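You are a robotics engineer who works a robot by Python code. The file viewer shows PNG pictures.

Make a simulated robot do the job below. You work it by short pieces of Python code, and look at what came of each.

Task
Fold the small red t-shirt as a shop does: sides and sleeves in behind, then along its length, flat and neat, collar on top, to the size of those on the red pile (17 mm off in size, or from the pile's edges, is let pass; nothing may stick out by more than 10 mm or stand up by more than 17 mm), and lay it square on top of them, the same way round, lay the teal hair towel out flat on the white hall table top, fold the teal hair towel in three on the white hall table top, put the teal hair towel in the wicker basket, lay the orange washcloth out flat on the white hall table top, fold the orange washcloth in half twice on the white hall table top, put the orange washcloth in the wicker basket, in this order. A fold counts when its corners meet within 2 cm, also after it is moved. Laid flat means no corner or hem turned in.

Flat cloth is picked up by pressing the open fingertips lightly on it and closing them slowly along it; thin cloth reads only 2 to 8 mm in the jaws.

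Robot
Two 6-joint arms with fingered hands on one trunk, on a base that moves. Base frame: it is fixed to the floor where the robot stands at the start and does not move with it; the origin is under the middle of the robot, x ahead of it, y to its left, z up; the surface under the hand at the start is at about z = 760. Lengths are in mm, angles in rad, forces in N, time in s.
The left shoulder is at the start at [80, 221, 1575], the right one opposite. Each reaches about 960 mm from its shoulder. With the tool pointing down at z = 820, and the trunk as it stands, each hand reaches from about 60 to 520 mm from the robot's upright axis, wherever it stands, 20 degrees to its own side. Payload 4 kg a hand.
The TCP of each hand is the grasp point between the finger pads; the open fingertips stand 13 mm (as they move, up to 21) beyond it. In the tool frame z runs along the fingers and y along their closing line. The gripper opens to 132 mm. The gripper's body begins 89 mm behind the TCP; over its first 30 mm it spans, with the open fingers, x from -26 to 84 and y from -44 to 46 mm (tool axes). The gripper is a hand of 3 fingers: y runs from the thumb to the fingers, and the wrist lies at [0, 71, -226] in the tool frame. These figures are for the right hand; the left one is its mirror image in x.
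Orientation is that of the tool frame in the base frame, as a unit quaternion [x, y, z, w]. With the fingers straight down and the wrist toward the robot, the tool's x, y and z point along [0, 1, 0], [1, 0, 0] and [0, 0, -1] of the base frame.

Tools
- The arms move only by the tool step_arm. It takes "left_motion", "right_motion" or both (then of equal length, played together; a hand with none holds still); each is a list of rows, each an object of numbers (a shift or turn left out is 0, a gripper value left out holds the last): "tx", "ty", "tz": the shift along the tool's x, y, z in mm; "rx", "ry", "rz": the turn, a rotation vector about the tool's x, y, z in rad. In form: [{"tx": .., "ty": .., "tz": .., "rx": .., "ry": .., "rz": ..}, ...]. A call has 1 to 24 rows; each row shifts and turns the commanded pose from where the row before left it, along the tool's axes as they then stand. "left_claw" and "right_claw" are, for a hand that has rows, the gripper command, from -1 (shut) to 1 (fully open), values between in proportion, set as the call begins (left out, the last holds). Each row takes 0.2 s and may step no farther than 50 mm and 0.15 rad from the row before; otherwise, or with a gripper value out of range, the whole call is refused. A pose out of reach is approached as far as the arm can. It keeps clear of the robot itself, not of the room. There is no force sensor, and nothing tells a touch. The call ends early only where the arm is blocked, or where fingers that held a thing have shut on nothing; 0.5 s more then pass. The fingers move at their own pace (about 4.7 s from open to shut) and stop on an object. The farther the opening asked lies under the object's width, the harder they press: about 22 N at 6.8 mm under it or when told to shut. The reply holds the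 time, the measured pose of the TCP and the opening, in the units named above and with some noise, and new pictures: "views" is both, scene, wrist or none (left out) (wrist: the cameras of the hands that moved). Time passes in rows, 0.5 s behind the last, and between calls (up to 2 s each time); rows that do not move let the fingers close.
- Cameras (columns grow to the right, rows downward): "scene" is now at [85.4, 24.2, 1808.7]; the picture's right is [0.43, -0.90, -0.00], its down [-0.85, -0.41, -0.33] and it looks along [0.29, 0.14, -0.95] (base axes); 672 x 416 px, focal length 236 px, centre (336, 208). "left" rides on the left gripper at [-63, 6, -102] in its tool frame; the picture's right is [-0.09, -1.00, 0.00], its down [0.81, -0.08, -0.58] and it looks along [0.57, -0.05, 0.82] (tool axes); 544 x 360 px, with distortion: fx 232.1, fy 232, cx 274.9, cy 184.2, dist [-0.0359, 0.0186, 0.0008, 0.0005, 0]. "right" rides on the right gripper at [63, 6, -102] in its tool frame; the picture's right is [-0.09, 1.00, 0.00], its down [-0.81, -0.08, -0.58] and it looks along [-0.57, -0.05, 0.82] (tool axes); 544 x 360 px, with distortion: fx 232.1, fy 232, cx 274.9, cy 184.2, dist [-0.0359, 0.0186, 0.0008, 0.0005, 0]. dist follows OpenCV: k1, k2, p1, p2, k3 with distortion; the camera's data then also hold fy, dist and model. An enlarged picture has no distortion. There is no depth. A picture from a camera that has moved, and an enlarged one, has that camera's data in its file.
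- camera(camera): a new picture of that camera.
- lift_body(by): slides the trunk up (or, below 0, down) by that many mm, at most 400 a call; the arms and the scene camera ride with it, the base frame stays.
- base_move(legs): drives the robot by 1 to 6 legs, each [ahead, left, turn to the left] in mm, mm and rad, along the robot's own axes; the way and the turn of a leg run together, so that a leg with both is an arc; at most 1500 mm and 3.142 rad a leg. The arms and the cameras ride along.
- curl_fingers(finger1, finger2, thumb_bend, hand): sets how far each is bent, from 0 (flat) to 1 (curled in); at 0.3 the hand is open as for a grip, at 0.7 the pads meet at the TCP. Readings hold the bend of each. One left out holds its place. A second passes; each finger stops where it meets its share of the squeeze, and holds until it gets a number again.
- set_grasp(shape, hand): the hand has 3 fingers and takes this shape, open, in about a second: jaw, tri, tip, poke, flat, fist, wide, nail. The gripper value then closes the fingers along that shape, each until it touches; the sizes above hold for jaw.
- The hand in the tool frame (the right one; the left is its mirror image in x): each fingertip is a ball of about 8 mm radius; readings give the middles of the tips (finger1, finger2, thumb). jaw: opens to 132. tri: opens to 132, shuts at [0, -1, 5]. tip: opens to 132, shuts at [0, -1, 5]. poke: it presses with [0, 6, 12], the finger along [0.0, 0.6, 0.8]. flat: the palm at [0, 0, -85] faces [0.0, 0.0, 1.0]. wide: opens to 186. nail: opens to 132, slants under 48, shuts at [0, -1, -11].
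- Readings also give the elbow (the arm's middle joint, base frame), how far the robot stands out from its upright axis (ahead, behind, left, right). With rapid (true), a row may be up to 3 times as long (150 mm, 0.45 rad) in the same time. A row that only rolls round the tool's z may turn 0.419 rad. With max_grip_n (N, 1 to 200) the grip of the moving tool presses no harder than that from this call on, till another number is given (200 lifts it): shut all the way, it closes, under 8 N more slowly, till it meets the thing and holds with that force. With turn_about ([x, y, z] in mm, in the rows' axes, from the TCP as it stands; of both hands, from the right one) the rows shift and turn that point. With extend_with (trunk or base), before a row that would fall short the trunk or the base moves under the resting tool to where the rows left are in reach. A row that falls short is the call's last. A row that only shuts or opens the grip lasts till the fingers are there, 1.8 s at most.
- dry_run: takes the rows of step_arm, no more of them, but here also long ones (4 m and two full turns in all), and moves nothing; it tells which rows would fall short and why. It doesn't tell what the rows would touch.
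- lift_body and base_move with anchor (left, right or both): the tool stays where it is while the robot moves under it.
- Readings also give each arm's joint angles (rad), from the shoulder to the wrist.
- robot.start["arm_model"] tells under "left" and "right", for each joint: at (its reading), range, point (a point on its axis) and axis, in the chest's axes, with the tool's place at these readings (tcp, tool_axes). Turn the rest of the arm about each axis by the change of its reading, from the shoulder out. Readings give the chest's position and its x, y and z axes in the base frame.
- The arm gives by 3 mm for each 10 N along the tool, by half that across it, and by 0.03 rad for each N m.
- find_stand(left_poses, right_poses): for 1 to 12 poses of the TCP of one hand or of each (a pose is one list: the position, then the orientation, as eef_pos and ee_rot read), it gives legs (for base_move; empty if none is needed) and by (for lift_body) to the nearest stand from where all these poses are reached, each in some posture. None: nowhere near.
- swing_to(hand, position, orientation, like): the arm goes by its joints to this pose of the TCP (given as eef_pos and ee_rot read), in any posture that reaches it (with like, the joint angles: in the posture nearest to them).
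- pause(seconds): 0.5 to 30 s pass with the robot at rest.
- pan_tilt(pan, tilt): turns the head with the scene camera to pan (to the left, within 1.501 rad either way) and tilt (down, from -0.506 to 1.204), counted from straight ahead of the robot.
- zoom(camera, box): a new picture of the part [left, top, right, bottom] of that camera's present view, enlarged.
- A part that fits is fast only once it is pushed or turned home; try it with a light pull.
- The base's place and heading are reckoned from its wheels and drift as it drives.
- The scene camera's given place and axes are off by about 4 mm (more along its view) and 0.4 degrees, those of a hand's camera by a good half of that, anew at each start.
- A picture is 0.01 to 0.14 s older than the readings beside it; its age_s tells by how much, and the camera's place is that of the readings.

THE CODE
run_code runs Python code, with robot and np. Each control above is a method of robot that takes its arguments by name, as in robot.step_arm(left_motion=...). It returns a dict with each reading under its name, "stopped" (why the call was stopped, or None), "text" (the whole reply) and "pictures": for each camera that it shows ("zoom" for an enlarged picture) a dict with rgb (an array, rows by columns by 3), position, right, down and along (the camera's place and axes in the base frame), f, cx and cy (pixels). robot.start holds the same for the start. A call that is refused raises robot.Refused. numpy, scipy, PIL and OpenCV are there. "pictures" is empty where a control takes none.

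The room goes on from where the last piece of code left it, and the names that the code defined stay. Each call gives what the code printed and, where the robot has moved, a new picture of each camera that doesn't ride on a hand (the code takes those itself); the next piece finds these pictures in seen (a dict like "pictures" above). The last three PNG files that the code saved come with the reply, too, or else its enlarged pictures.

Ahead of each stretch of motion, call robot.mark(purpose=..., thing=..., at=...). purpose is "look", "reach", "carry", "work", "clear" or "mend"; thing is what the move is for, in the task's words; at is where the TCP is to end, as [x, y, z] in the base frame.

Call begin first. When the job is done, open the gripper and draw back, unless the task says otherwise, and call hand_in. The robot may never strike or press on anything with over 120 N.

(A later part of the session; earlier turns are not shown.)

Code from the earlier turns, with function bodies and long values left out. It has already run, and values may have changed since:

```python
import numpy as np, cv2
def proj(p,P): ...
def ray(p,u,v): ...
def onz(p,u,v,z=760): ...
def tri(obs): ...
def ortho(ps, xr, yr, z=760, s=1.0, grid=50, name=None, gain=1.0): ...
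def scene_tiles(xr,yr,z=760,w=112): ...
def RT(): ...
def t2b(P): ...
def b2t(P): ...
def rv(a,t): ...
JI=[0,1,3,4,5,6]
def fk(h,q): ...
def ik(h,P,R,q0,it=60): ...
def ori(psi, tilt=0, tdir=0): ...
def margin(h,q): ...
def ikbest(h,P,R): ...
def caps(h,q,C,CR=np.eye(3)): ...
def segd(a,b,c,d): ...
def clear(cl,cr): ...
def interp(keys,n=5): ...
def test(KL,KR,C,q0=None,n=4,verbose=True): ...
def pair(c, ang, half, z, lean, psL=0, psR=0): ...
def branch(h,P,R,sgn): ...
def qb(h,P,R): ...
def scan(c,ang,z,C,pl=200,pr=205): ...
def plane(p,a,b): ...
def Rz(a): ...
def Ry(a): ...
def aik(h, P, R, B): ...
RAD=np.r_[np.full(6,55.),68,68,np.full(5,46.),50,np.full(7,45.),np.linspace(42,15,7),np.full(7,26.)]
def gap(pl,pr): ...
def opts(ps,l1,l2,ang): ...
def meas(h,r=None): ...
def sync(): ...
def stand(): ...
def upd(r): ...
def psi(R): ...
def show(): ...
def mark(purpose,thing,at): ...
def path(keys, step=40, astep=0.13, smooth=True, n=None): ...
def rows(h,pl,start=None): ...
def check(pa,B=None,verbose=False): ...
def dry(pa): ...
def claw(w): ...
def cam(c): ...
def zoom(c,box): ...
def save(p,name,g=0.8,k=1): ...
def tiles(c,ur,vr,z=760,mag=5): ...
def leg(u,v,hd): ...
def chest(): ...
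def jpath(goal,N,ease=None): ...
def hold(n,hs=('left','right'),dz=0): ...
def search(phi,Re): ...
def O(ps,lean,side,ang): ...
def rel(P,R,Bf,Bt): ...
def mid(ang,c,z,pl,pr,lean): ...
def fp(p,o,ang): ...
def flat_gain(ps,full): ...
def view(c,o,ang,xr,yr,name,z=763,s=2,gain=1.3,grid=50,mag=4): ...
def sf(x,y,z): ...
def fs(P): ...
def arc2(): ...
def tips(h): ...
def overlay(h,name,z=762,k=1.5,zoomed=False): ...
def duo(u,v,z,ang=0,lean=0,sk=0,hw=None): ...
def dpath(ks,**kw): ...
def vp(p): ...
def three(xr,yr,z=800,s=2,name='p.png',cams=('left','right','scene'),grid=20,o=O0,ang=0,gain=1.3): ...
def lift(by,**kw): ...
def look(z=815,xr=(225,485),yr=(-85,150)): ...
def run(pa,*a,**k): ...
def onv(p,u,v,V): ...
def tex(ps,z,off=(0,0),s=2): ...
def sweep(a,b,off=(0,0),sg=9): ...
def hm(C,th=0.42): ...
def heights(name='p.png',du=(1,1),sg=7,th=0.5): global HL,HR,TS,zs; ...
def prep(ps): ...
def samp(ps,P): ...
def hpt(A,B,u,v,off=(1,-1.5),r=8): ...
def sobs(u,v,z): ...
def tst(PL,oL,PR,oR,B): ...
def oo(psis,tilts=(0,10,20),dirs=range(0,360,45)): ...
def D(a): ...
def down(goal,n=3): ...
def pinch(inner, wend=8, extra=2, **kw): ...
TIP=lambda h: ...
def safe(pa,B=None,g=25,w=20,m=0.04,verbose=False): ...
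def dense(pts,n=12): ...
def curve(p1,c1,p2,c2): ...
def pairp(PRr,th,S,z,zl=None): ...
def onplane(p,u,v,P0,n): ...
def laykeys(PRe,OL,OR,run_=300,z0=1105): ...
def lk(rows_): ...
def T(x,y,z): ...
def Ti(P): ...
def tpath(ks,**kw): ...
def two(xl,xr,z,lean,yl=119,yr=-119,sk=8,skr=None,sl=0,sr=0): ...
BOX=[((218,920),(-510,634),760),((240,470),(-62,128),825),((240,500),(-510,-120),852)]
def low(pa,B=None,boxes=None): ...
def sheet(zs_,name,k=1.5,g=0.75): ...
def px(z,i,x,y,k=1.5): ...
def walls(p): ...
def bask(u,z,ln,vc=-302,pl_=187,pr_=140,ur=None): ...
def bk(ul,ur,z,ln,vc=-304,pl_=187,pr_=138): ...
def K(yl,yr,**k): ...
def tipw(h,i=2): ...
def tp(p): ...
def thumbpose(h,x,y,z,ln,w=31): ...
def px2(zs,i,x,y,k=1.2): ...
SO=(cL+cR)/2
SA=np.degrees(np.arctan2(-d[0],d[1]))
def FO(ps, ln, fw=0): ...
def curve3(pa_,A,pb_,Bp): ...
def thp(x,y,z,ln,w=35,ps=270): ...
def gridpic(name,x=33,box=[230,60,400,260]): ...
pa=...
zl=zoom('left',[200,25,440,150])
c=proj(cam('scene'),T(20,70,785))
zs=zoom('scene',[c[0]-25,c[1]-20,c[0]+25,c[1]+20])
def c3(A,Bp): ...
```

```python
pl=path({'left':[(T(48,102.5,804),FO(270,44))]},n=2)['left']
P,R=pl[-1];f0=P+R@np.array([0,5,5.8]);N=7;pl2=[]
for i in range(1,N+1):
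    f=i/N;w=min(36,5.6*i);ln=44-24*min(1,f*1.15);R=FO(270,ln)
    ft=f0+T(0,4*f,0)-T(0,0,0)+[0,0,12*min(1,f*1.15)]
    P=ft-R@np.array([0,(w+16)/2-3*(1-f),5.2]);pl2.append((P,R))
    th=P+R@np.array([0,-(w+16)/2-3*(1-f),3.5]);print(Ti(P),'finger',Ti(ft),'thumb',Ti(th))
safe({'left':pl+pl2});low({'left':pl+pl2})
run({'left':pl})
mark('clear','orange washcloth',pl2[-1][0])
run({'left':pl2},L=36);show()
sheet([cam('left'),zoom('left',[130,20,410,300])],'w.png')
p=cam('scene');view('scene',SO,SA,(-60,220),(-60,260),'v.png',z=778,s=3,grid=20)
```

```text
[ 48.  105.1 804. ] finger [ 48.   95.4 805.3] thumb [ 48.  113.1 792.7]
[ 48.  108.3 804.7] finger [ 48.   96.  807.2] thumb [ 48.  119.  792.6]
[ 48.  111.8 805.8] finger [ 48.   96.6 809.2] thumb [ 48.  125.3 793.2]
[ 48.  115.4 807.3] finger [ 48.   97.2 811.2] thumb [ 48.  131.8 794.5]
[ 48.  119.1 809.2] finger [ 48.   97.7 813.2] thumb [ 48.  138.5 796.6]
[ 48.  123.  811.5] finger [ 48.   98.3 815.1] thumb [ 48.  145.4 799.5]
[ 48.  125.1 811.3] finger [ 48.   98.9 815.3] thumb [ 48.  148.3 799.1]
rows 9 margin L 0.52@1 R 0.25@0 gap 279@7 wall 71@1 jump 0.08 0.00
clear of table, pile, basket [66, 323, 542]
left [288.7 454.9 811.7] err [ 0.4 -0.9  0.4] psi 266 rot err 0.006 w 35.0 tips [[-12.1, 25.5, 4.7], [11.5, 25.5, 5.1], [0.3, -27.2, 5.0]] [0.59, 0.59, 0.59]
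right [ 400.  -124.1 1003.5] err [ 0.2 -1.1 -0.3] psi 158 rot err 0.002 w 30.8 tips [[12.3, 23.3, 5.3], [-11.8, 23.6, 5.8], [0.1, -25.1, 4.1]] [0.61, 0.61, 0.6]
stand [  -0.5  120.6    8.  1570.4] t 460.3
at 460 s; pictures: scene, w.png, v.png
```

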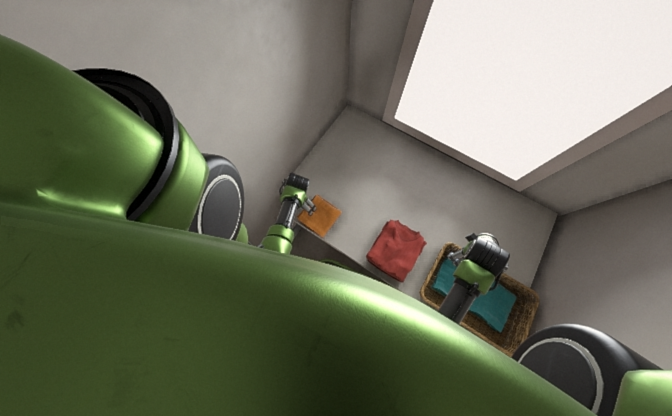

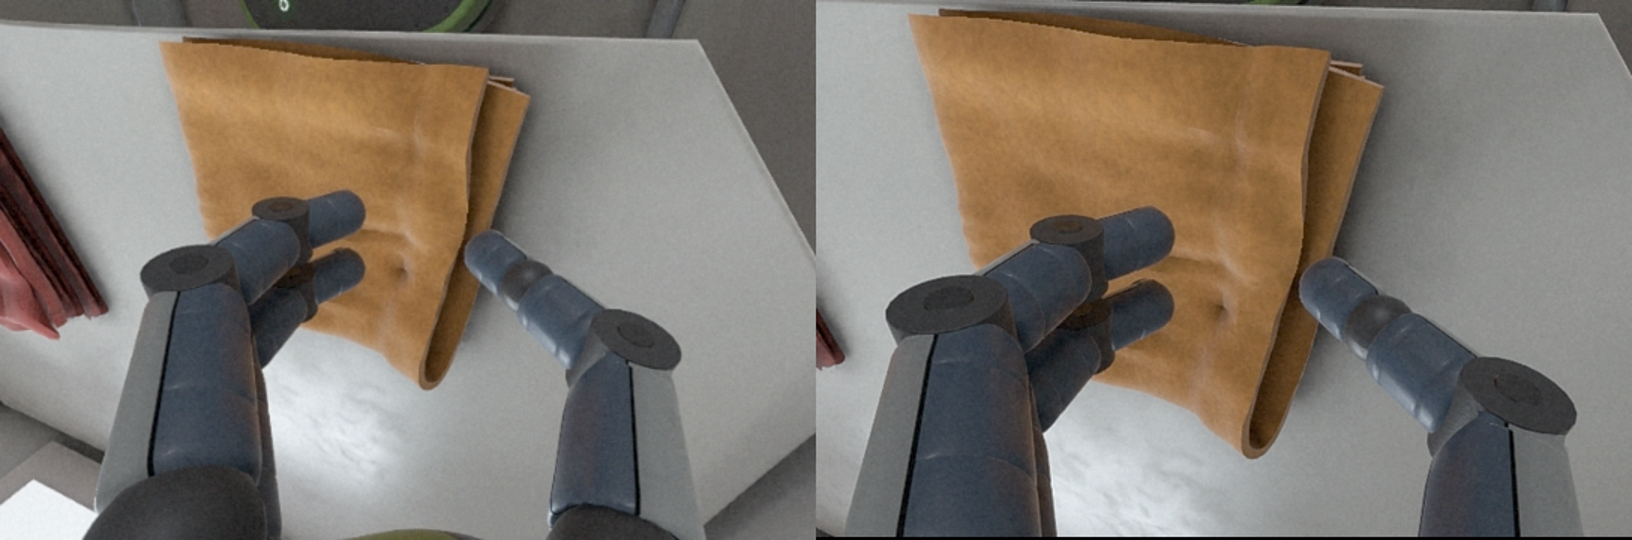

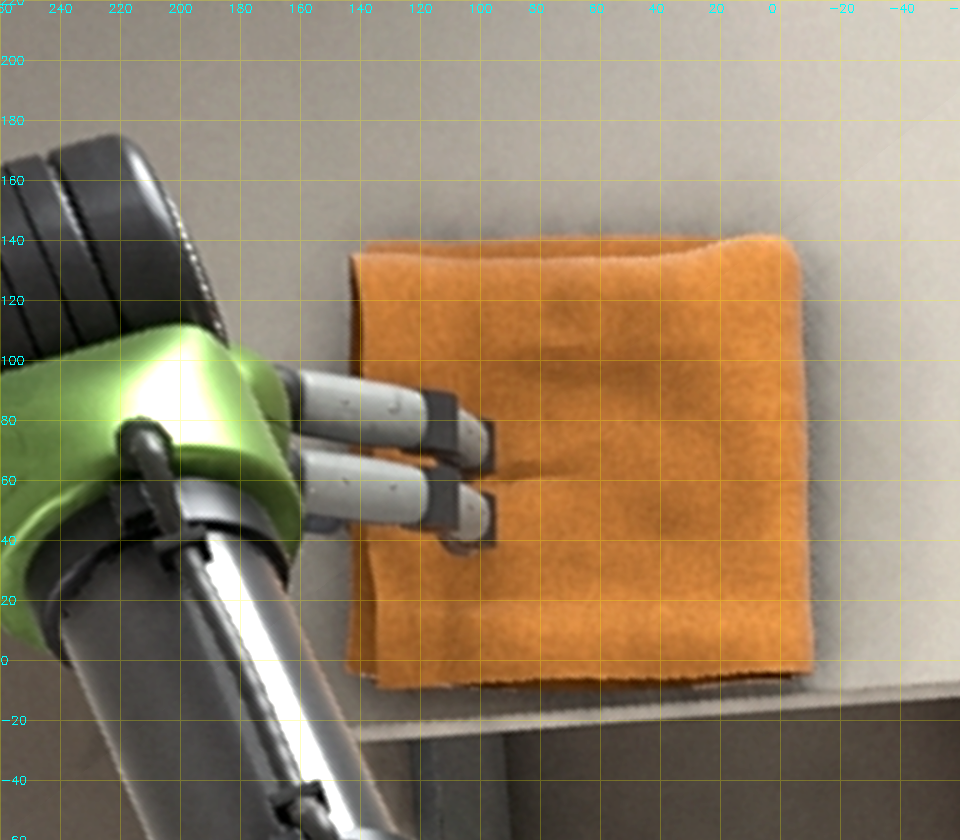

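```python
zl=zoom('left',[300,25,380,85]);save(zl,'a.png',0.7,2)
c=proj(cam('scene'),T(20,110,778));zs=zoom('scene',[c[0]-20,c[1]-15,c[0]+20,c[1]+15]);save(zs,'b.png',0.7,2)
view('scene',np.array([0,0.]),0,(200,540),(-540,-80),'v.png',z=782,s=2.5,grid=20)
for nm,KB in [('away',lambda v:[([320,v,990],ori(183)),([320,v,912],ori(183)),([372,v,870],ori(183,5,0)),([415,v,812],ori(183,8,0))]),
              ('left',lambda v:[([360,v-100,990],ori(262,10,90)),([360,v-100,912],ori(266,15,90)),([360,v-45,870],ori(268,20,90)),([360,v,812],ori(270,25,90))])]:
  for vv in(-220,-250,-280):
    res=[]
    for v in(120,80,44):
      for hd in(8,0,-10,-19.5):
        for cz in(1380,1420,1460,1500,1540,1570):
            B=(0,v,hd,cz);k_=KB(vv);q,m,pts=aik('left',np.array([a for a,b in k_],float),np.array([b for a,b in k_]),B)
            res.append((float(round(m.min(),2)),B,np.round(m,2).tolist()))
    print(nm,vv,sorted(res,reverse=True)[:2])
```

```text
away -220 [(0.24, (0, 80, -19.5, 1460), [0.24, 0.4, 0.57, 0.25]), (0.24, (0, 44, -10, 1460), [0.28, 0.44, 0.59, 0.24])]
away -250 [(0.24, (0, 44, -19.5, 1460), [0.24, 0.4, 0.56, 0.28]), (0.22, (0, 44, -10, 1420), [0.22, 0.38, 0.53, 0.25])]
away -280 [(0.18, (0, 44, -19.5, 1420), [0.18, 0.34, 0.49, 0.29]), (0.17, (0, 44, -10, 1380), [0.17, 0.32, 0.47, 0.24])]
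left -220 [(0.03, (0, 44, -19.5, 1540), [0.03, 0.03, 0.24, 0.25]), (-0.01, (0, 44, -10, 1500), [0.03, -0.01, 0.22, 0.27])]
left -250 [(0.0, (0, 44, -19.5, 1500), [0.0, 0.01, 0.25, 0.31]), (-0.04, (0, 44, 0, 1380), [-0.01, -0.04, 0.07, 0.18])]
left -280 [(-0.03, (0, 44, -19.5, 1460), [0.0, -0.03, 0.2, 0.34]), (-0.04, (0, 80, -19.5, 1380), [-0.02, -0.04, 0.04, 0.15])]
at 460 s; pictures: a.png, b.png, v.png
```

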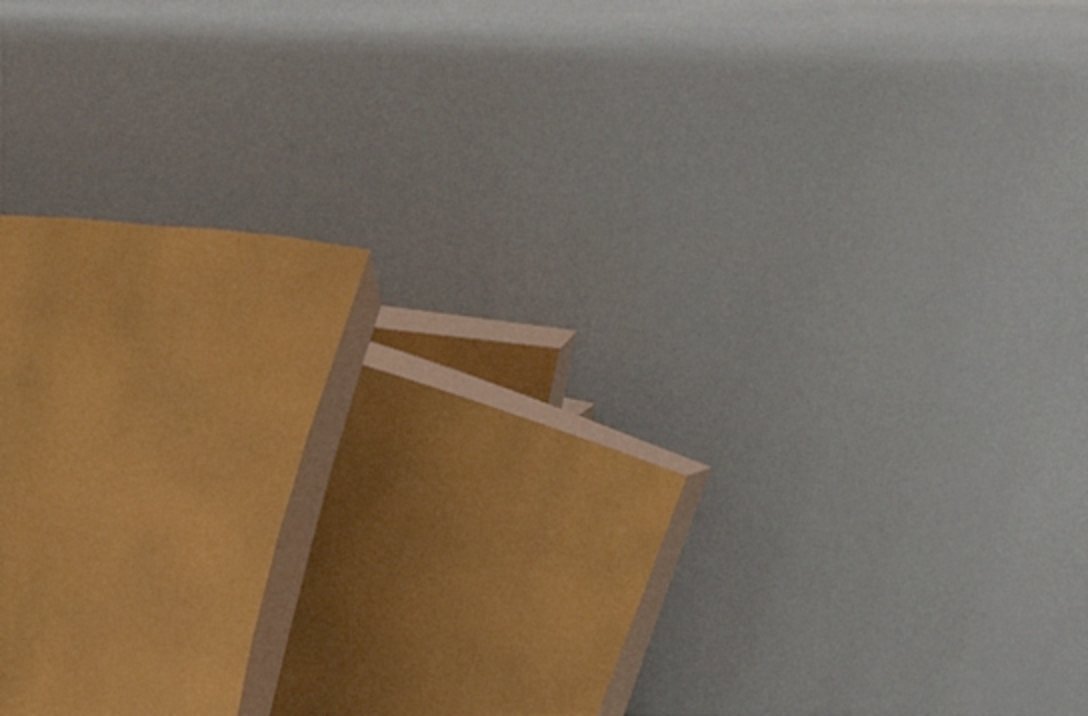

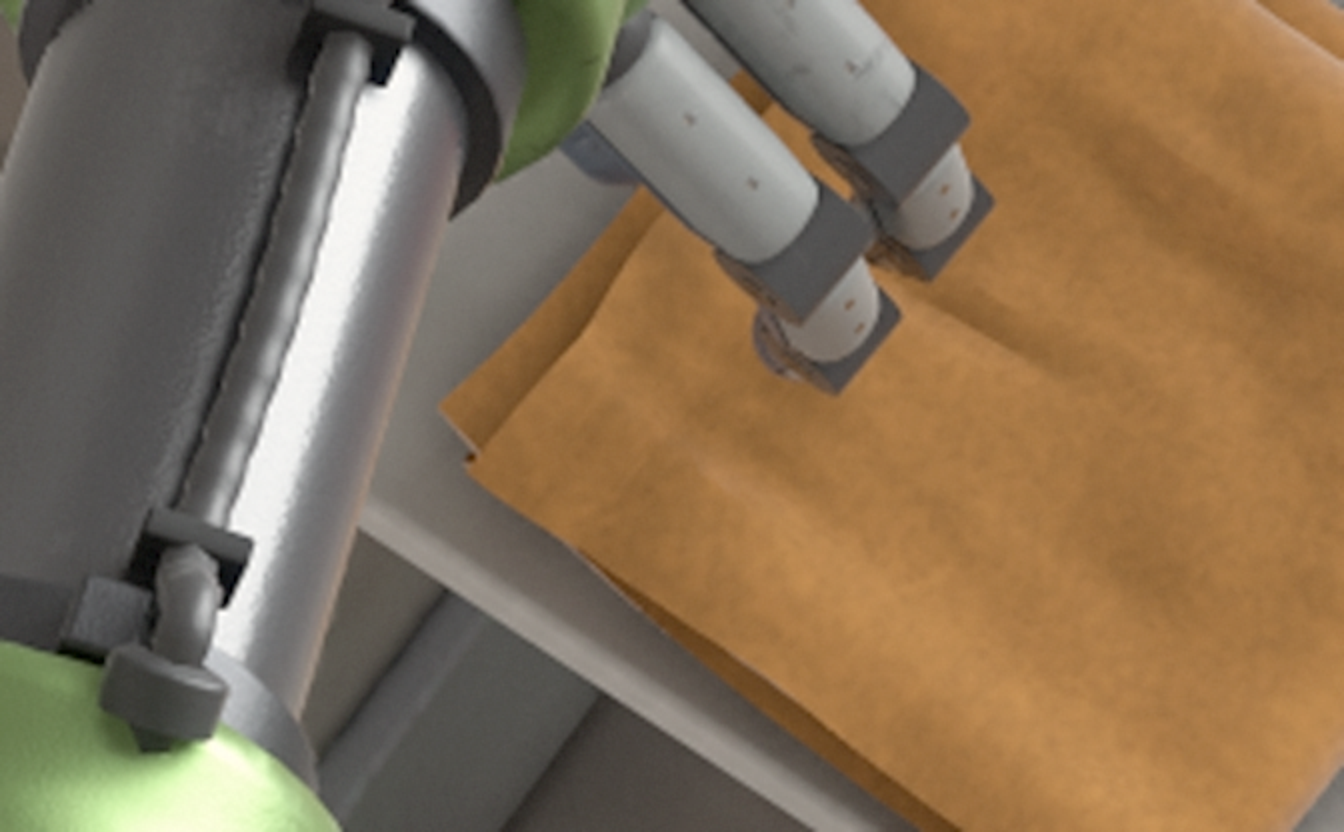

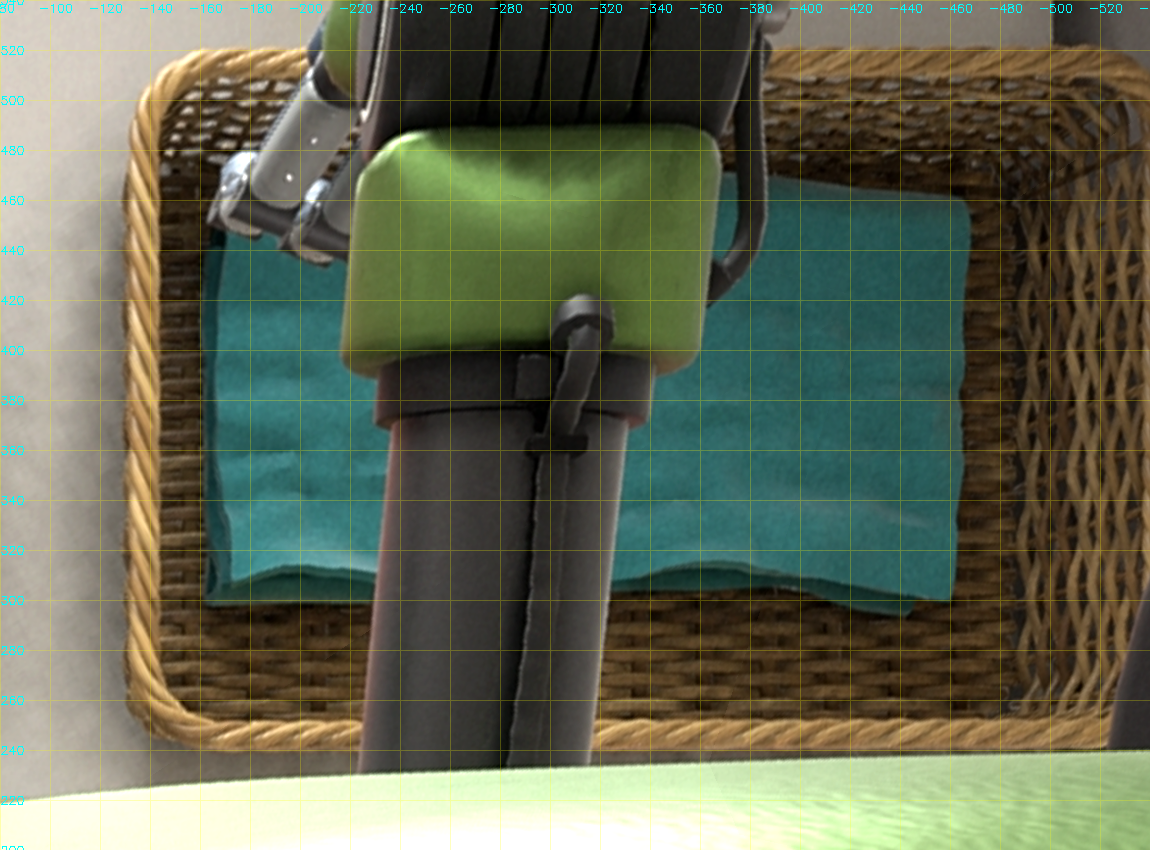

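```python
C={}
for nm,a_,b_ in [('NR',(368,251),(466,470)),('FR',(686,476),(440,408))]:
    X,e=tri([(zl,a_[0]/2,a_[1]/2),(zs,b_[0]/2,b_[1]/2)]);C[nm]=Ti(X);print(nm,Ti(X),np.round(e,1))
C['FL']=Ti(onz(zl,560/2,347/2,770));C['NL']=Ti(onz(zl,594/2,404/2,762));print(C)
import itertools
print({a+b:(round(float(np.linalg.norm((C[a]-C[b])[:2])),1),round(float(np.linalg.norm(C[a]-C[b])),1)) for a,b in itertools.combinations(C,2)})
B0=stand()
for B2 in [(0,44,-19.5,1460),(0,44,-12,1450),(0,60,-15,1450)]:
  for PRt,ps in [([400,-124,1003],158),([330,-100,1000],165),([300,-60,1000],170),([280,-40,1020],170),([250,-120,1020],160),([200,-150,1020],150)]:
    dz=B2[3]-B0[3];P,R=rel(np.array(PRt,float),ori(ps),B0,B2);P=P+[0,0,0]
    print(B2,PRt,np.round(P),[tst(a,b,P+[0,0,dz],R,B2)[-50:] for a,b in [([320,-250,990],ori(183)),([415,-250,812],ori(183,8,0))]])
```

```text
NR [ -9.2 132.6 780.7] [0.3 0.3]
FR [ -2.  146.7 768.8] [0.5 0.5]
{'NR': array([ -9.2, 132.6, 780.7]), 'FR': array([ -2. , 146.7, 768.8]), 'FL': array([ -5.8, 140. , 770. ]), 'NL': array([ -3.1, 141.4, 762. ])}
{'NRFR': (15.9, 19.8), 'NRFL': (8.2, 13.4), 'NRNL': (10.7, 21.5), 'FRFL': (7.7, 7.8), 'FRNL': (5.4, 8.7), 'FLNL': (3.0, 8.5)}
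(0, 44, -19.5, 1460) [400, -124, 1003] [ 242. -358. 1003.] ['3, 2.15, -0.25, -1.06, -2.75] 0.25 gap 17 wall 102', '3, 2.15, -0.25, -1.06, -2.75] 0.25 gap 76 wall 102']
(0, 44, -19.5, 1460) [330, -100, 1000] [ 191. -304. 1000.] ['4, 2.26, -0.24, -0.95, -2.77] 0.23 gap 46 wall 149', '4, 2.26, -0.24, -0.95, -2.77] 0.23 gap 99 wall 149']
(0, 44, -19.5, 1460) [300, -60, 1000] [ 183. -255. 1000.] ['2, 2.29, -0.38, -0.97, -2.53] 0.28 gap 42 wall 195', '2, 2.29, -0.38, -0.97, -2.53] 0.28 gap 92 wall 195']
(0, 44, -19.5, 1460) [280, -40, 1020] [ 175. -228. 1020.] ['5, 2.36, -0.49, -1.09, -2.32] 0.21 gap 29 wall 216', '5, 2.36, -0.49, -1.09, -2.32] 0.21 gap 85 wall 216']
(0, 44, -19.5, 1460) [250, -120, 1020] [ 111. -285. 1020.] ['89, 2.4, -0.21, -0.83, -2.82] 0.17 gap 93 wall 173', '9, 2.4, -0.21, -0.83, -2.82] 0.17 gap 165 wall 173']
(0, 44, -19.5, 1460) [200, -150, 1020] [  53. -289. 1020.] ['.0, 2.41, 0.21, -0.74, 2.81] 0.15 gap 137 wall 178', '.0, 2.41, 0.21, -0.74, 2.81] 0.15 gap 181 wall 178']
(0, 44, -12, 1450) [400, -124, 1003] [ 293. -323. 1003.] [', 2.15, -0.25, -1.06, -2.75] 0.25 gap -22 wall 131', '3, 2.15, -0.25, -1.06, -2.75] 0.25 gap 18 wall 131']
(0, 44, -12, 1450) [330, -100, 1000] [ 235. -276. 1000.] ['4, 2.26, -0.24, -0.95, -2.77] 0.23 gap 21 wall 172', '4, 2.26, -0.24, -0.95, -2.77] 0.23 gap 54 wall 172']
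(0, 44, -12, 1450) [300, -60, 1000] [ 221. -229. 1000.] ['2, 2.29, -0.38, -0.97, -2.53] 0.28 gap 15 wall 216', '2, 2.29, -0.38, -0.97, -2.53] 0.28 gap 54 wall 216']
(0, 44, -12, 1450) [280, -40, 1020] [ 209. -203. 1020.] ['75, 2.36, -0.49, -1.09, -2.32] 0.21 gap 1 wall 216', '5, 2.36, -0.49, -1.09, -2.32] 0.21 gap 48 wall 216']
(0, 44, -12, 1450) [250, -120, 1020] [ 153. -268. 1020.] ['89, 2.4, -0.21, -0.83, -2.82] 0.17 gap 60 wall 184', '9, 2.4, -0.21, -0.83, -2.82] 0.17 gap 121 wall 184']
(0, 44, -12, 1450) [200, -150, 1020] [  96. -279. 1020.] ['.0, 2.41, 0.21, -0.74, 2.81] 0.15 gap 102 wall 181', '.0, 2.41, 0.21, -0.74, 2.81] 0.15 gap 165 wall 181']
(0, 60, -15, 1450) [400, -124, 1003] [ 273. -322. 1003.] ['3, 2.15, -0.25, -1.06, -2.75] 0.25 gap -9 wall 134', '3, 2.15, -0.25, -1.06, -2.75] 0.25 gap 33 wall 134']
(0, 60, -15, 1450) [330, -100, 1000] [ 218. -272. 1000.] ['4, 2.26, -0.24, -0.95, -2.77] 0.23 gap 28 wall 178', '4, 2.26, -0.24, -0.95, -2.77] 0.23 gap 70 wall 178']
(0, 60, -15, 1450) [300, -60, 1000] [ 206. -224. 1000.] ['2, 2.29, -0.38, -0.97, -2.53] 0.28 gap 22 wall 216', '2, 2.29, -0.38, -0.97, -2.53] 0.28 gap 68 wall 216']
(0, 60, -15, 1450) [280, -40, 1020] [ 195. -198. 1020.] ['5, 2.36, -0.49, -1.09, -2.32] 0.21 gap 12 wall 216', '5, 2.36, -0.49, -1.09, -2.32] 0.21 gap 61 wall 216']
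(0, 60, -15, 1450) [250, -120, 1020] [ 137. -259. 1020.] ['89, 2.4, -0.21, -0.83, -2.82] 0.17 gap 70 wall 195', '9, 2.4, -0.21, -0.83, -2.82] 0.17 gap 135 wall 195']
(0, 60, -15, 1450) [200, -150, 1020] [  79. -267. 1020.] ['.0, 2.41, 0.21, -0.74, 2.81] 0.15 gap 112 wall 195', '.0, 2.41, 0.21, -0.74, 2.81] 0.15 gap 172 wall 195']
at 460 s; pictures: none, as the robot has not moved
```

```python
B2=(0,44,-19.5,1460);dz=B2[3]-B0[3]
KB=[([400,-60,1000],ori(215)),([330,-250,990],ori(183)),([320,-250,912],ori(183)),([372,-250,870],ori(183,5,0)),([415,-250,812],ori(183,8,0))]
aL=aik('left',np.array([a for a,b in KB],float),np.array([b for a,b in KB]),B2)
res=[]
for u in(200,230,260,290,320):
  for v in(-60,-100,-140,-180,-220):
    for z in(1030,1060,1090):
      for ps in(100,115,130,145,160):
        P,R=rel(np.array([u,v,z],float),ori(ps),B0,B2);P=P+[0,0,dz]
        b=aik('right',P,R[None],B2);g=gap(aL[2],b[2]).min();w=walls(b[2])[0]
        if b[1][0]>0.15 and b[0][0][6]<0: res.append((round(float(min(g,w,140))),round(float(b[1][0]),2),(u,v,z,ps),np.round(P).tolist(),round(g),round(w),np.round(b[0][0][JI],2).tolist()))
for r_ in sorted(res,reverse=True)[:8]:print(r_)
print(np.round(aL[1],2))
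```

```text
(114, 0.15, (200, -220, 1030, 115), [20.0, -351.0, 920.0], 114, 124, [0.98, -0.84, 2.41, -0.23, -0.91, -2.77])
(110, 0.16, (200, -220, 1030, 100), [20.0, -351.0, 920.0], 110, 124, [0.81, -0.81, 2.4, -0.5, -1.09, -2.3])
(103, 0.17, (230, -220, 1030, 115), [47.0, -365.0, 920.0], 103, 110, [0.78, -0.77, 2.39, -0.36, -1.02, -2.56])
(86, 0.19, (230, -220, 1030, 100), [47.0, -365.0, 920.0], 86, 110, [0.66, -0.73, 2.38, -0.55, -1.21, -2.19])
(81, 0.2, (260, -220, 1030, 115), [74.0, -378.0, 920.0], 81, 97, [0.65, -0.69, 2.36, -0.43, -1.12, -2.44])
(81, 0.16, (230, -180, 1030, 115), [66.0, -329.0, 920.0], 81, 146, [0.44, -0.83, 2.41, -0.55, -1.13, -2.19])
(79, 0.23, (290, -220, 1030, 130), [100.0, -392.0, 920.0], 79, 83, [0.66, -0.63, 2.34, -0.25, -1.05, -2.74])
(74, 0.17, (260, -180, 1030, 130), [92.0, -343.0, 920.0], 74, 132, [0.49, -0.77, 2.39, -0.39, -1.03, -2.52])
[0.  0.2 0.4 0.6 0.3]
at 460 s; pictures: none, as the robot has not moved
```

```python
pa=path({'left':[(T(50,126,812),FO(270,15)),(T(52,124,810),FO(269,11))],'right':[([300,-190,1030],ori(130)),([215,-220,1035],ori(108))]},step=30,astep=0.1)
safe(pa);low(pa)
mark('reach','orange washcloth',T(52,124,810))
run(pa,L=49);show()
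sheet([cam('left'),cam('right')],'w.png')
three((-40,170),(40,200),z=772,s=4,cams=('left','scene'),o=SO,ang=SA,name='p.png',gain=1.2)
cam('scene');view('scene',np.array([0,0.]),0,(200,540),(-540,-80),'v.png',z=782,s=2.5,grid=20)
```

```text
rows 9 margin L 0.85@0 R 0.15@8 gap 159@8 wall 118@0 jump 0.03 0.10
clear of table, pile, basket [93, 311, 527, 297, 243, 205]
Traceback (most recent call last):
  File "code245", line 4, in <module>
    run(pa,L=49);show()
    ~~~^^^^^^^^^
  File "code77", line 4, in run
    if not _run2(pa,*a,**k): show();raise RuntimeError('run ended short')
           ~~~~~^^^^^^^^^^^
  File "code43", line 7, in run
    if 'every row is in reach' not in t and not force: raise RuntimeError(t[:600])
                                                       ^^^^^^^^^^^^^^^^^^^^^^^^^^^
RuntimeError: right hand would fall short: row 3, 4, 5, 6, 7, 8, 9 (row 3: the arm would meet the robot's body; short by 15.0 mm and 0.052 rad; no clear posture reaches the last pose from here; it does with the base 71.0 mm ahead and 71.0 to the left; it does with the tool turned by [0.244, -0.087, 0.0] rad about the base axes; with extend_with the robot looks for a place from which the rows are in reach)
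left fingertips at the last pose, as now bent (base frame): [[213.0, 464.0, 811.0], [236.0, 466.0, 811.0], [222.0, 517.0, 801.0]]
right fingertips at the last pose, as now bent (base frame): [[224.0, -172.
at 460 s; pictures: scene
```

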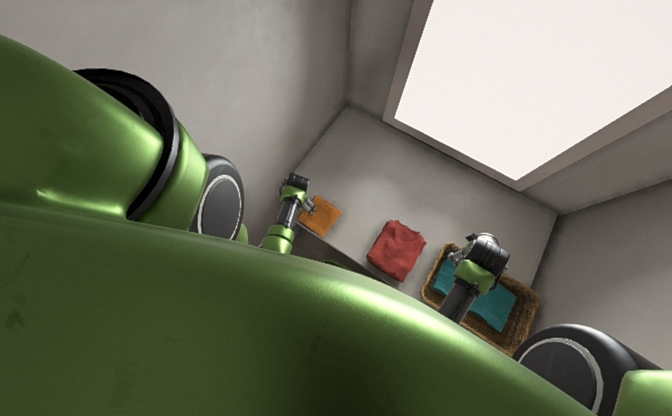

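```python
res=[]
for u in(120,160,200,240,280,320):
  for v in(-60,-100,-140,-180,-220,-260):
    for z in(900,940,980,1020,1060):
      for ps in(90,110,130,150,170):
        P0=np.array([u,v,z],float);a0=aik('right',P0,ori(ps)[None],B0)
        if a0[1][0]<0.15 or a0[0][0][6]>0: continue
        P,R=rel(P0,ori(ps),B0,B2);P=P+[0,0,dz]
        b=aik('right',P,R[None],B2);g=gap(aL[2],b[2]).min();w=walls(b[2])[0]
        def cl(p):
            o=[]
            for (u0,u1),(v0,v1),z_ in BOX:
                d=np.stack([np.maximum(np.maximum(u0-p[...,0],p[...,0]-u1),0),np.maximum(np.maximum(v0-p[...,1],p[...,1]-v1),0),np.maximum(p[...,2]-z_,0)],-1);o.append((np.linalg.norm(d,axis=-1)-RAD).min())
            return min(o)
        c_=min(cl(a0[2]),cl(b[2]))
        if min(g,w,c_)>55: res.append((round(float(min(g,w,c_))),(u,v,z,ps),round(g),round(w),round(c_),np.round(b[0][0][JI],2).tolist()))
print(len(res));n=0
for r_ in sorted(res,key=lambda r:-r[5][1])[:25]:
    u,v,z,ps=r_[1];pa=path({'right':[([0.5*(u+400)-10,0.5*(v-124),max(z,1003)-0.3*max(0,1003-z)],ori((ps+158)/2)),([u,v,z],ori(ps))]},n=6)
    t=robot.dry_run(right_motion=rows('right',pa['right']))['text'];print(r_,'OK' if 'every row is in reach' in t else t[:110])
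```

```text
131
(62, (320, -220, 940, 110), 62, 69, 73, [0.48, -0.5, 2.01, -0.59, -1.1, -2.1]) right hand would fall short: row 4, 5, 6 (row 4: the arm would meet the robot's body; short by 23.0 mm and 0.1
(66, (280, -220, 940, 90), 66, 87, 73, [0.49, -0.54, 2.03, -0.68, -1.29, -1.79]) right hand would fall short: row 4, 5, 6 (row 4: the arm would meet the robot's body; short by 21.0 mm and 0.1
(69, (320, -220, 940, 130), 81, 69, 73, [0.58, -0.54, 2.03, -0.36, -0.87, -2.57]) right hand would fall short: row 3, 4, 5, 6 (row 3: the arm would meet the robot's body; short by 19.0 mm and 
(65, (320, -220, 1060, 130), 65, 69, 134, [0.58, -0.54, 2.38, -0.29, -1.21, -2.7]) right hand would fall short: row 3, 4, 5, 6 (row 3: the arm would meet the robot's body; short by 10.0 mm and 
(66, (320, -220, 980, 130), 66, 69, 99, [0.58, -0.55, 2.15, -0.33, -0.98, -2.61]) right hand would fall short: row 3, 4, 5, 6 (row 3: the arm would meet the robot's body; short by 18.0 mm and 
(61, (320, -220, 1020, 130), 61, 69, 112, [0.58, -0.55, 2.27, -0.31, -1.09, -2.66]) right hand would fall short: row 3, 4, 5, 6 (row 3: the arm would meet the robot's body; short by 18.0 mm and 
(70, (240, -260, 940, 90), 116, 70, 73, [0.8, -0.58, 2.05, -0.61, -1.08, -2.05]) right hand would fall short: row 2, 3, 4, 5, 6 (row 2: the arm would meet the robot's body; short by 10.0 mm a
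(70, (240, -260, 1060, 90), 103, 70, 193, [0.8, -0.59, 2.41, -0.54, -1.37, -2.24]) right hand would fall short: row 2, 3, 4, 5, 6 (row 2: the arm would meet the robot's body; short by 8.0 mm an
(70, (240, -260, 980, 90), 104, 70, 113, [0.8, -0.6, 2.18, -0.58, -1.17, -2.11]) right hand would fall short: row 2, 3, 4, 5, 6 (row 2: the arm would meet the robot's body; short by 10.0 mm a
(70, (240, -260, 1020, 90), 100, 70, 153, [0.8, -0.6, 2.3, -0.56, -1.27, -2.18]) right hand would fall short: row 2, 3, 4, 5, 6 (row 2: the arm would meet the robot's body; short by 10.0 mm a
(73, (280, -220, 940, 110), 82, 87, 73, [0.56, -0.6, 2.06, -0.57, -1.01, -2.15]) right hand would fall short: row 3, 4, 5, 6 (row 3: the arm would meet the robot's body; short by 17.0 mm and 
(67, (280, -220, 980, 110), 67, 87, 113, [0.56, -0.61, 2.18, -0.54, -1.11, -2.21]) right hand would fall short: row 3, 4, 5, 6 (row 3: the arm would meet the robot's body; short by 17.0 mm and 
(70, (240, -260, 940, 110), 118, 70, 73, [0.92, -0.62, 2.07, -0.38, -0.83, -2.54]) right hand would fall short: row 2, 3, 4, 5, 6 (row 2: the arm would meet the robot's body; short by 21.0 mm a
(62, (280, -220, 1020, 110), 62, 87, 144, [0.56, -0.62, 2.3, -0.52, -1.2, -2.27]) right hand would fall short: row 3, 4, 5, 6 (row 3: the arm would meet the robot's body; short by 17.0 mm and 
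(57, (280, -180, 940, 110), 57, 123, 73, [0.31, -0.63, 2.07, -0.66, -1.14, -1.91]) right hand would fall short: row 5, 6 (row 5: the arm would meet the robot's body; short by 11.0 mm and 0.052 
(73, (280, -220, 940, 130), 102, 87, 73, [0.7, -0.63, 2.07, -0.28, -0.79, -2.7]) right hand would fall short: row 3, 4, 5, 6 (row 3: the arm would meet the robot's body; short by 28.0 mm and 
(73, (240, -220, 940, 90), 88, 106, 73, [0.58, -0.64, 2.08, -0.68, -1.19, -1.83]) right hand would fall short: row 3, 4, 5, 6 (row 3: the arm would meet the robot's body; short by 13.0 mm and 
(70, (240, -260, 980, 110), 117, 70, 113, [0.92, -0.64, 2.2, -0.35, -0.93, -2.59]) right hand would fall short: row 2, 3, 4, 5, 6 (row 2: the arm would meet the robot's body; short by 20.0 mm a
(70, (240, -260, 1020, 110), 117, 70, 153, [0.92, -0.65, 2.32, -0.32, -1.04, -2.63]) right hand would fall short: row 2, 3, 4, 5, 6 (row 2: the arm would meet the robot's body; short by 20.0 mm a
(87, (280, -220, 980, 130), 90, 87, 113, [0.7, -0.65, 2.2, -0.26, -0.89, -2.73]) right hand would fall short: row 3, 4, 5, 6 (row 3: the arm would meet the robot's body; short by 26.0 mm and 
(82, (200, -260, 940, 90), 106, 89, 82, [0.98, -0.66, 2.09, -0.56, -0.95, -2.19]) right hand would fall short: row 2, 3, 4, 5, 6 (row 2: the arm would meet the robot's body; short by 21.0 mm a
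(74, (240, -220, 980, 90), 74, 106, 113, [0.58, -0.66, 2.21, -0.65, -1.27, -1.9]) right hand would fall short: row 3, 4, 5, 6 (row 3: the arm would meet the robot's body; short by 13.0 mm and 
(85, (280, -220, 1020, 130), 85, 87, 144, [0.7, -0.66, 2.32, -0.24, -1.0, -2.77]) right hand would fall short: row 3, 4, 5, 6 (row 3: the arm would meet the robot's body; short by 25.0 mm and 
(60, (240, -60, 900, 130), 64, 203, 60, [-0.63, -0.67, 1.97, -0.71, -1.4, -1.34]) OK
(65, (240, -180, 940, 90), 65, 141, 73, [0.3, -0.67, 2.09, -0.71, -1.35, -1.6]) right hand would fall short: row 6 (row 6: the arm would meet the robot's body; short by 28.0 mm and 0.192 rad
at 460 s; pictures: scene
```

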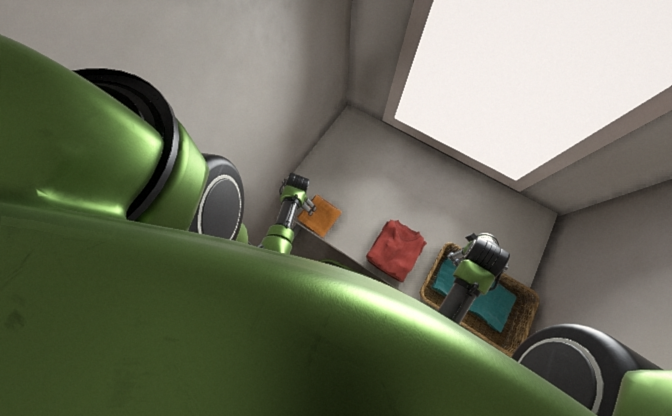

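```python
res=[]
for u in(130,160,190,220,250):
  for v in(-20,-50,-80,-110,-140):
    for z in(940,980,1020):
      for ps in(110,130,150,170,190):
        P0=np.array([u,v,z],float);a0=aik('right',P0,ori(ps)[None],B0)
        if a0[1][0]<0.12 or a0[0][0][6]>0 or a0[0][0][0]>0.15: continue
        P,R=rel(P0,ori(ps),B0,B2);P=P+[0,0,dz]
        b=aik('right',P,R[None],B2);g=gap(aL[2],b[2]).min();w=walls(b[2])[0];c_=min(cl(a0[2]),cl(b[2]))
        if min(g,w,c_)>55: res.append((round(float(min(g,w,c_))),(u,v,z,ps),round(g),round(w),round(c_),np.round(b[0][0][JI],2).tolist()))
print(len(res))
for r_ in sorted(res,reverse=True)[:16]:
    u,v,z,ps=r_[1];pa=jpath({'right':(np.array([u,v,z],float),ori(ps))},8)
    t=robot.dry_run(right_motion=rows('right',pa['right']))['text'];print(r_,'OK' if 'every row is in reach' in t else t[:110])
```

```text
90
(114, (190, -110, 980, 150), 114, 218, 123, [-0.46, -1.01, 2.29, -0.72, -1.06, -1.73]) OK
(110, (190, -140, 980, 130), 110, 200, 122, [0.09, -0.98, 2.29, -0.67, -0.97, -1.92]) OK
(108, (160, -140, 980, 110), 108, 214, 136, [-0.36, -0.99, 2.29, -0.69, -1.46, -1.29]) OK
(107, (190, -140, 1020, 130), 107, 200, 160, [0.09, -1.01, 2.42, -0.64, -1.04, -1.98]) OK
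(105, (160, -140, 1020, 110), 105, 214, 171, [-0.36, -1.03, 2.42, -0.69, -1.52, -1.34]) OK
(104, (160, -140, 940, 130), 141, 214, 104, [-0.23, -1.0, 2.16, -0.78, -1.05, -1.54]) OK
(104, (160, -140, 940, 110), 118, 214, 104, [-0.36, -0.94, 2.16, -0.7, -1.39, -1.23]) OK
(101, (160, -110, 940, 110), 101, 121, 104, [-0.89, -0.89, 2.15, -0.53, -1.73, -0.84]) OK
(98, (220, -50, 940, 190), 101, 229, 98, [-0.42, -0.9, 2.15, -0.41, -0.64, -2.5]) OK
(95, (190, -80, 980, 170), 114, 95, 128, [-0.94, -1.01, 2.29, -0.73, -1.15, -1.62]) OK
(94, (190, -80, 940, 170), 126, 101, 94, [-0.94, -0.96, 2.16, -0.76, -1.09, -1.56]) OK
(94, (190, -80, 940, 150), 107, 94, 94, [-1.01, -0.9, 2.15, -0.71, -1.4, -1.29]) OK
(93, (220, -80, 980, 170), 93, 214, 121, [-0.32, -0.95, 2.29, -0.54, -0.82, -2.24]) OK
(92, (220, -110, 980, 150), 92, 204, 115, [-0.12, -0.93, 2.28, -0.61, -0.91, -2.09]) OK
(90, (190, -110, 980, 130), 90, 189, 123, [-0.6, -0.94, 2.29, -0.71, -1.42, -1.39]) OK
(89, (160, -110, 980, 110), 89, 116, 136, [-0.89, -0.93, 2.28, -0.54, -1.81, -0.89]) OK
at 460 s; pictures: scene
```

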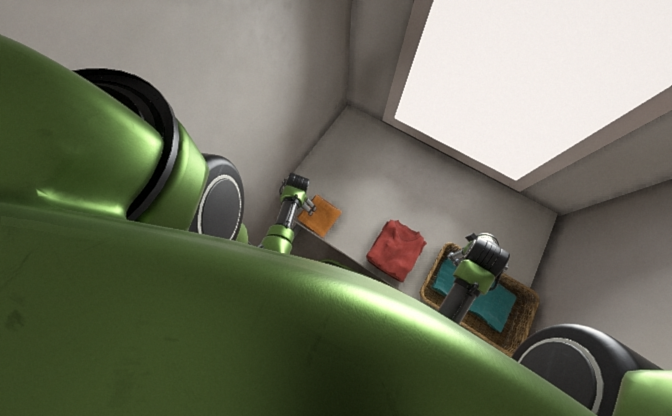

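```python
pr=jpath({'right':(np.array([215,-112,980.]),ori(150))},9)['right']
pl=path({'left':[(T(50,126,812),FO(270,15)),(T(52,124,810),FO(269,11))]},n=9)['left']
pa={'left':pl,'right':pr};safe(pa);low(pa)
mark('reach','orange washcloth',T(52,124,810))
run(pa,L=49);show()
sheet([cam('left'),cam('right')],'w.png')
three((-40,170),(40,200),z=772,s=4,cams=('left','scene'),o=SO,ang=SA,name='p.png',gain=1.2)
cam('scene');view('scene',np.array([0,0.]),0,(200,540),(-540,-80),'v.png',z=782,s=2.5,grid=20)
```

```text
rows 9 margin L 0.85@0 R 0.21@8 gap 284@0 wall 118@0 jump 0.02 0.07
clear of table, pile, basket [93, 311, 527, 262, 201, 171]
left [291.8 453.8 810.9] err [-0.5 -0.7  0.9] psi 265 rot err 0.002 w 47.6 tips [[-12.4, 32.6, 4.8], [11.7, 32.3, 4.7], [0.4, -33.5, 5.9]] [0.55, 0.55, 0.56]
right [ 214.1 -113.1  980.5] err [-0.9 -1.1  0.5] psi 150 rot err 0.006 w 30.8 tips [[12.3, 23.3, 5.3], [-11.8, 23.6, 5.8], [0.1, -25.1, 4.1]] [0.61, 0.61, 0.6]
stand [  -0.5  120.6    8.  1570.4] t 462.8
at 463 s; pictures: scene, w.png, p.png, v.png
```

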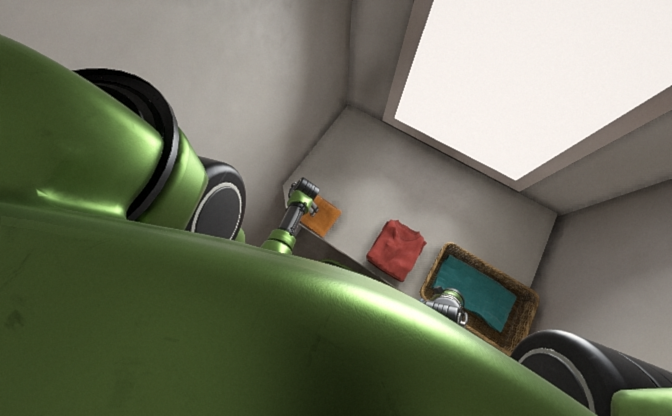

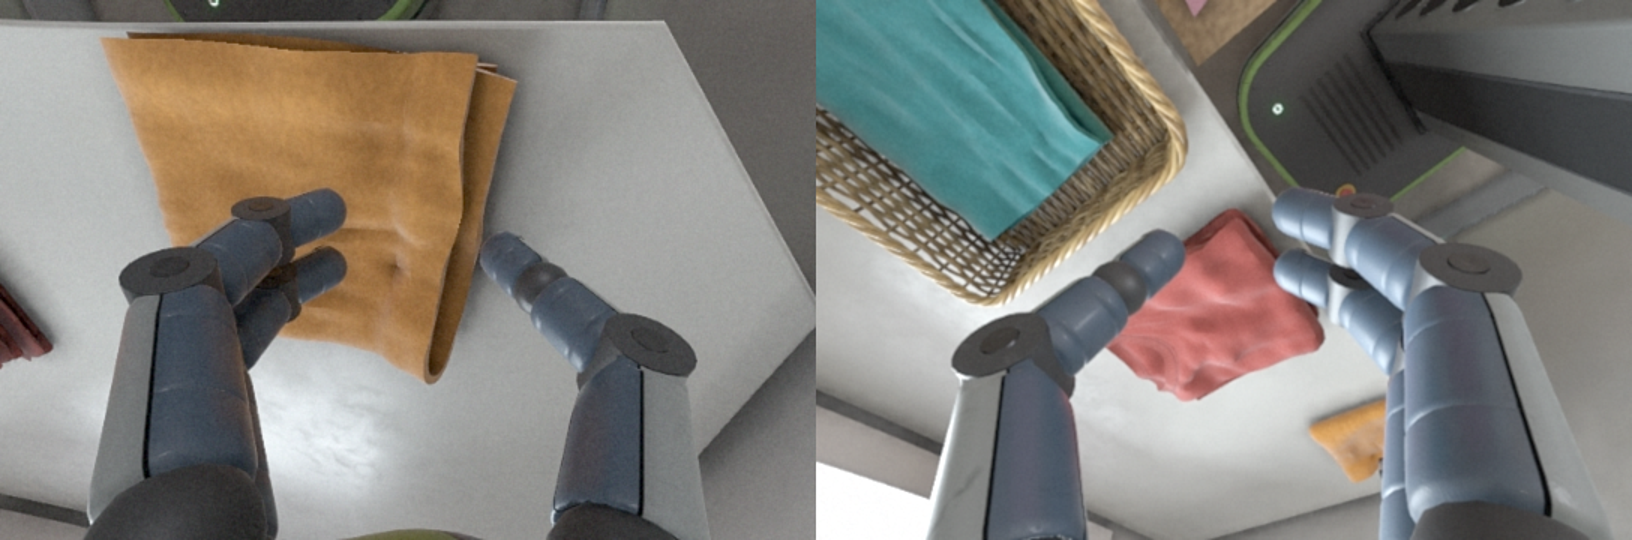

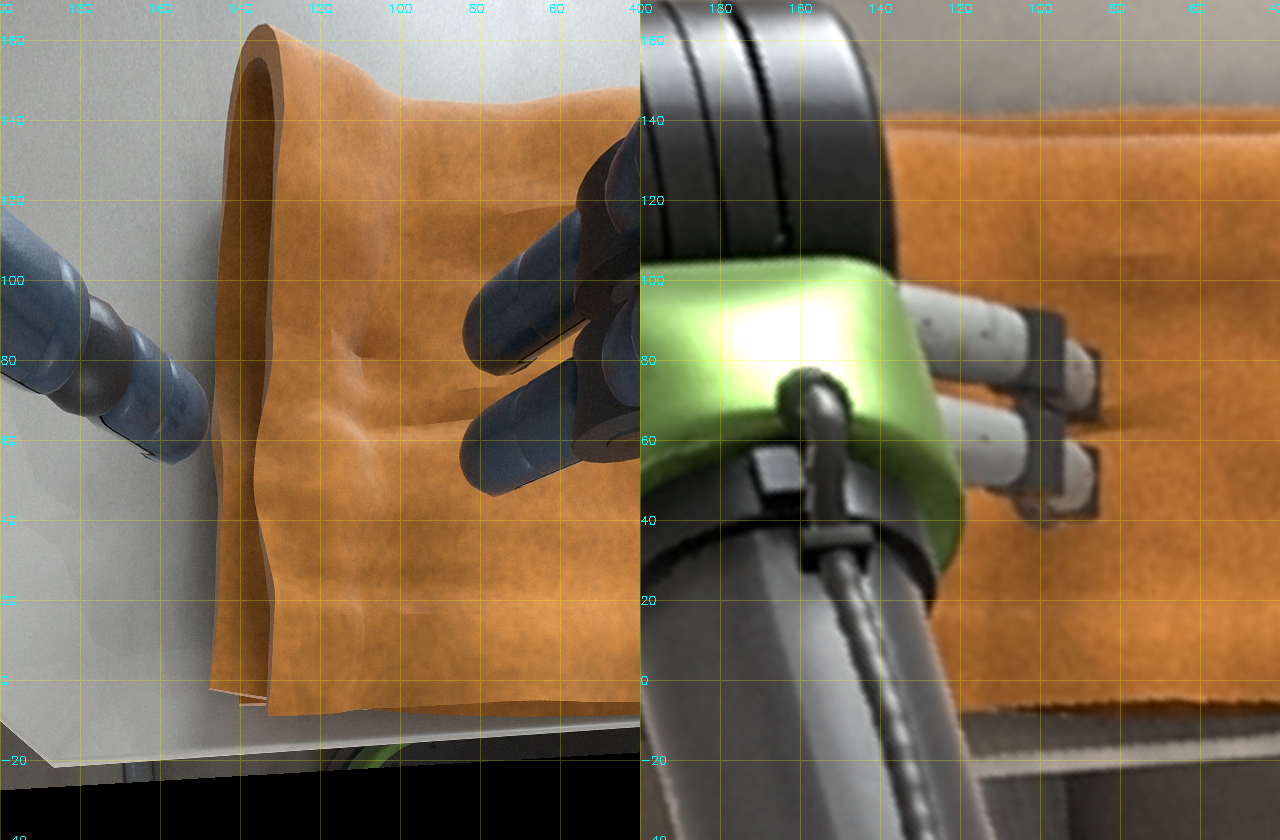

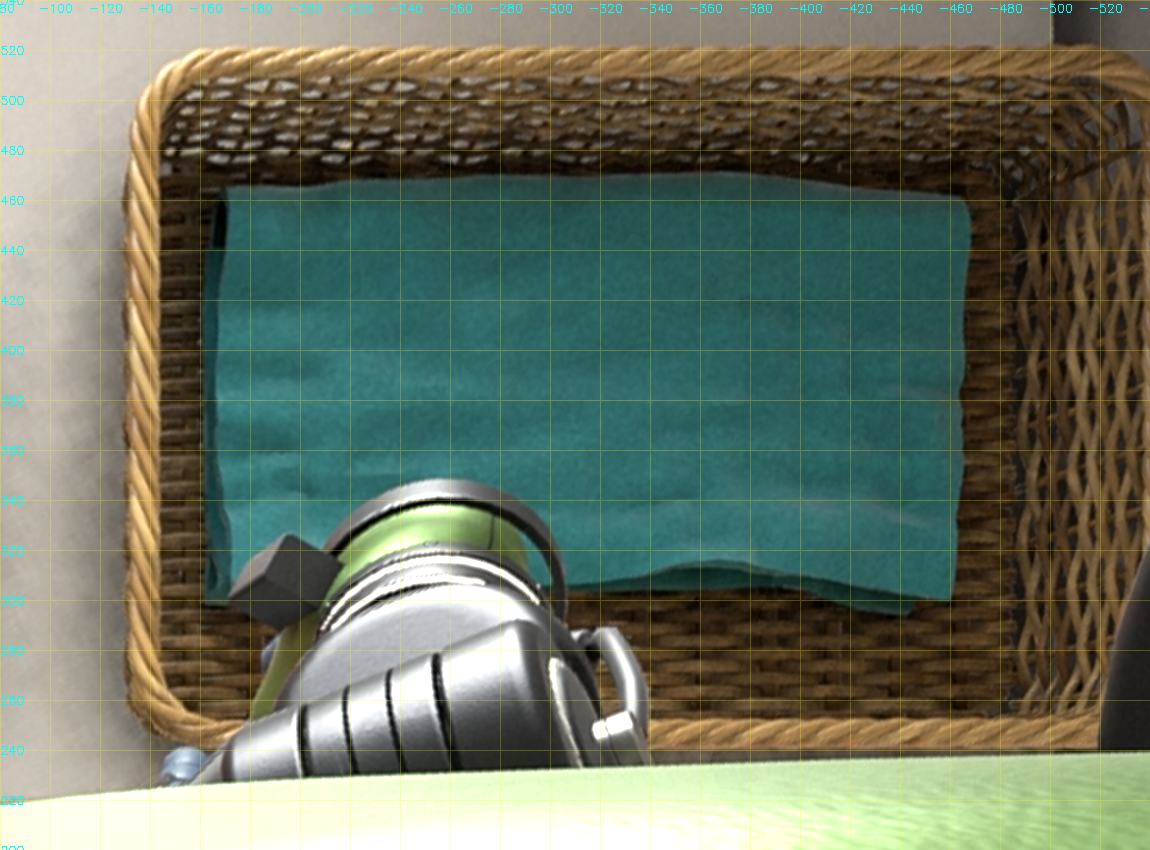

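```python
def fp_(x,y,z,ln,w,ps=269):
    R=FO(ps,ln);return (T(x,y,z)-R@np.array([0,(w+16.5)/2,4.8]),R)
g=fp_(52,92,778.2,8.5,49);print(Ti(g[0]),Ti(g[0]+g[1]@[0,-33.5,5.9]))
pa=path({'left':[g]},n=4);safe(pa);run(pa);show();print(Ti(tipw('left',2)),Ti(tipw('left',0)),Ti(tipw('left',1)))
a=zoom('left',[190,40,400,260])
pl=[]
for i in range(10):
    w=max(10,48-5.6*(i+1));ln=min(17,np.degrees(np.arcsin(9.9/(w+17))));pl.append(fp_(52,92,778.5,ln,w))
safe({'left':pl});run({'left':pl},L=0);show();print(Ti(tipw('left',2)),Ti(tipw('left',0)),Ti(tipw('left',1)))
sheet([a,zoom('left',[190,40,400,260])],'w.png')
```

```text
[ 52.6 125.1 778.1] [ 53.2 157.3 767.3]
rows 4 margin L 0.68@3 R 0.21@0 gap 321@0 wall 138@0 jump 0.04 0.00
left [292.5 454.4 780.7] err [-0.4 -1.1  2.6] psi 265 rot err 0.007 w 48.2 tips [[-12.4, 32.6, 4.8], [11.7, 32.3, 4.7], [0.4, -33.5, 5.9]] [0.55, 0.55, 0.56]
right [ 214.1 -113.5  980.3] err [-0.9 -1.5  0.3] psi 150 rot err 0.006 w 30.8 tips [[12.3, 23.3, 5.3], [-11.8, 23.6, 5.8], [0.1, -25.1, 4.1]] [0.61, 0.61, 0.6]
stand [  -0.5  120.6    8.  1570.5] t 464.0
[ 53.3 156.1 769.7] [ 39.2  91.3 780.9] [ 63.3  91.1 781.1]
rows 10 margin L 0.68@5 R 0.21@0 gap 319@5 wall 140@5 jump 0.05 0.00
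left [291.5 435.4 781.2] err [ 0.3 -1.1  2. ] psi 264 rot err 0.008 w 7.6 tips [[-11.9, 13.2, 4.9], [11.6, 12.7, 5.7], [-0.7, -9.8, 2.9]] [0.67, 0.67, 0.69]
right [ 214.2 -113.5  980.2] err [-0.8 -1.5  0.2] psi 150 rot err 0.006 w 30.8 tips [[12.3, 23.3, 5.3], [-11.8, 23.6, 5.8], [0.1, -25.1, 4.1]] [0.61, 0.61, 0.6]
stand [  -0.5  120.6    8.  1570.5] t 466.7
[ 52.2 113.5 775.6] [ 40.5  91.2 780.2] [ 64.   90.9 779.6]
at 467 s; pictures: scene, w.png
```

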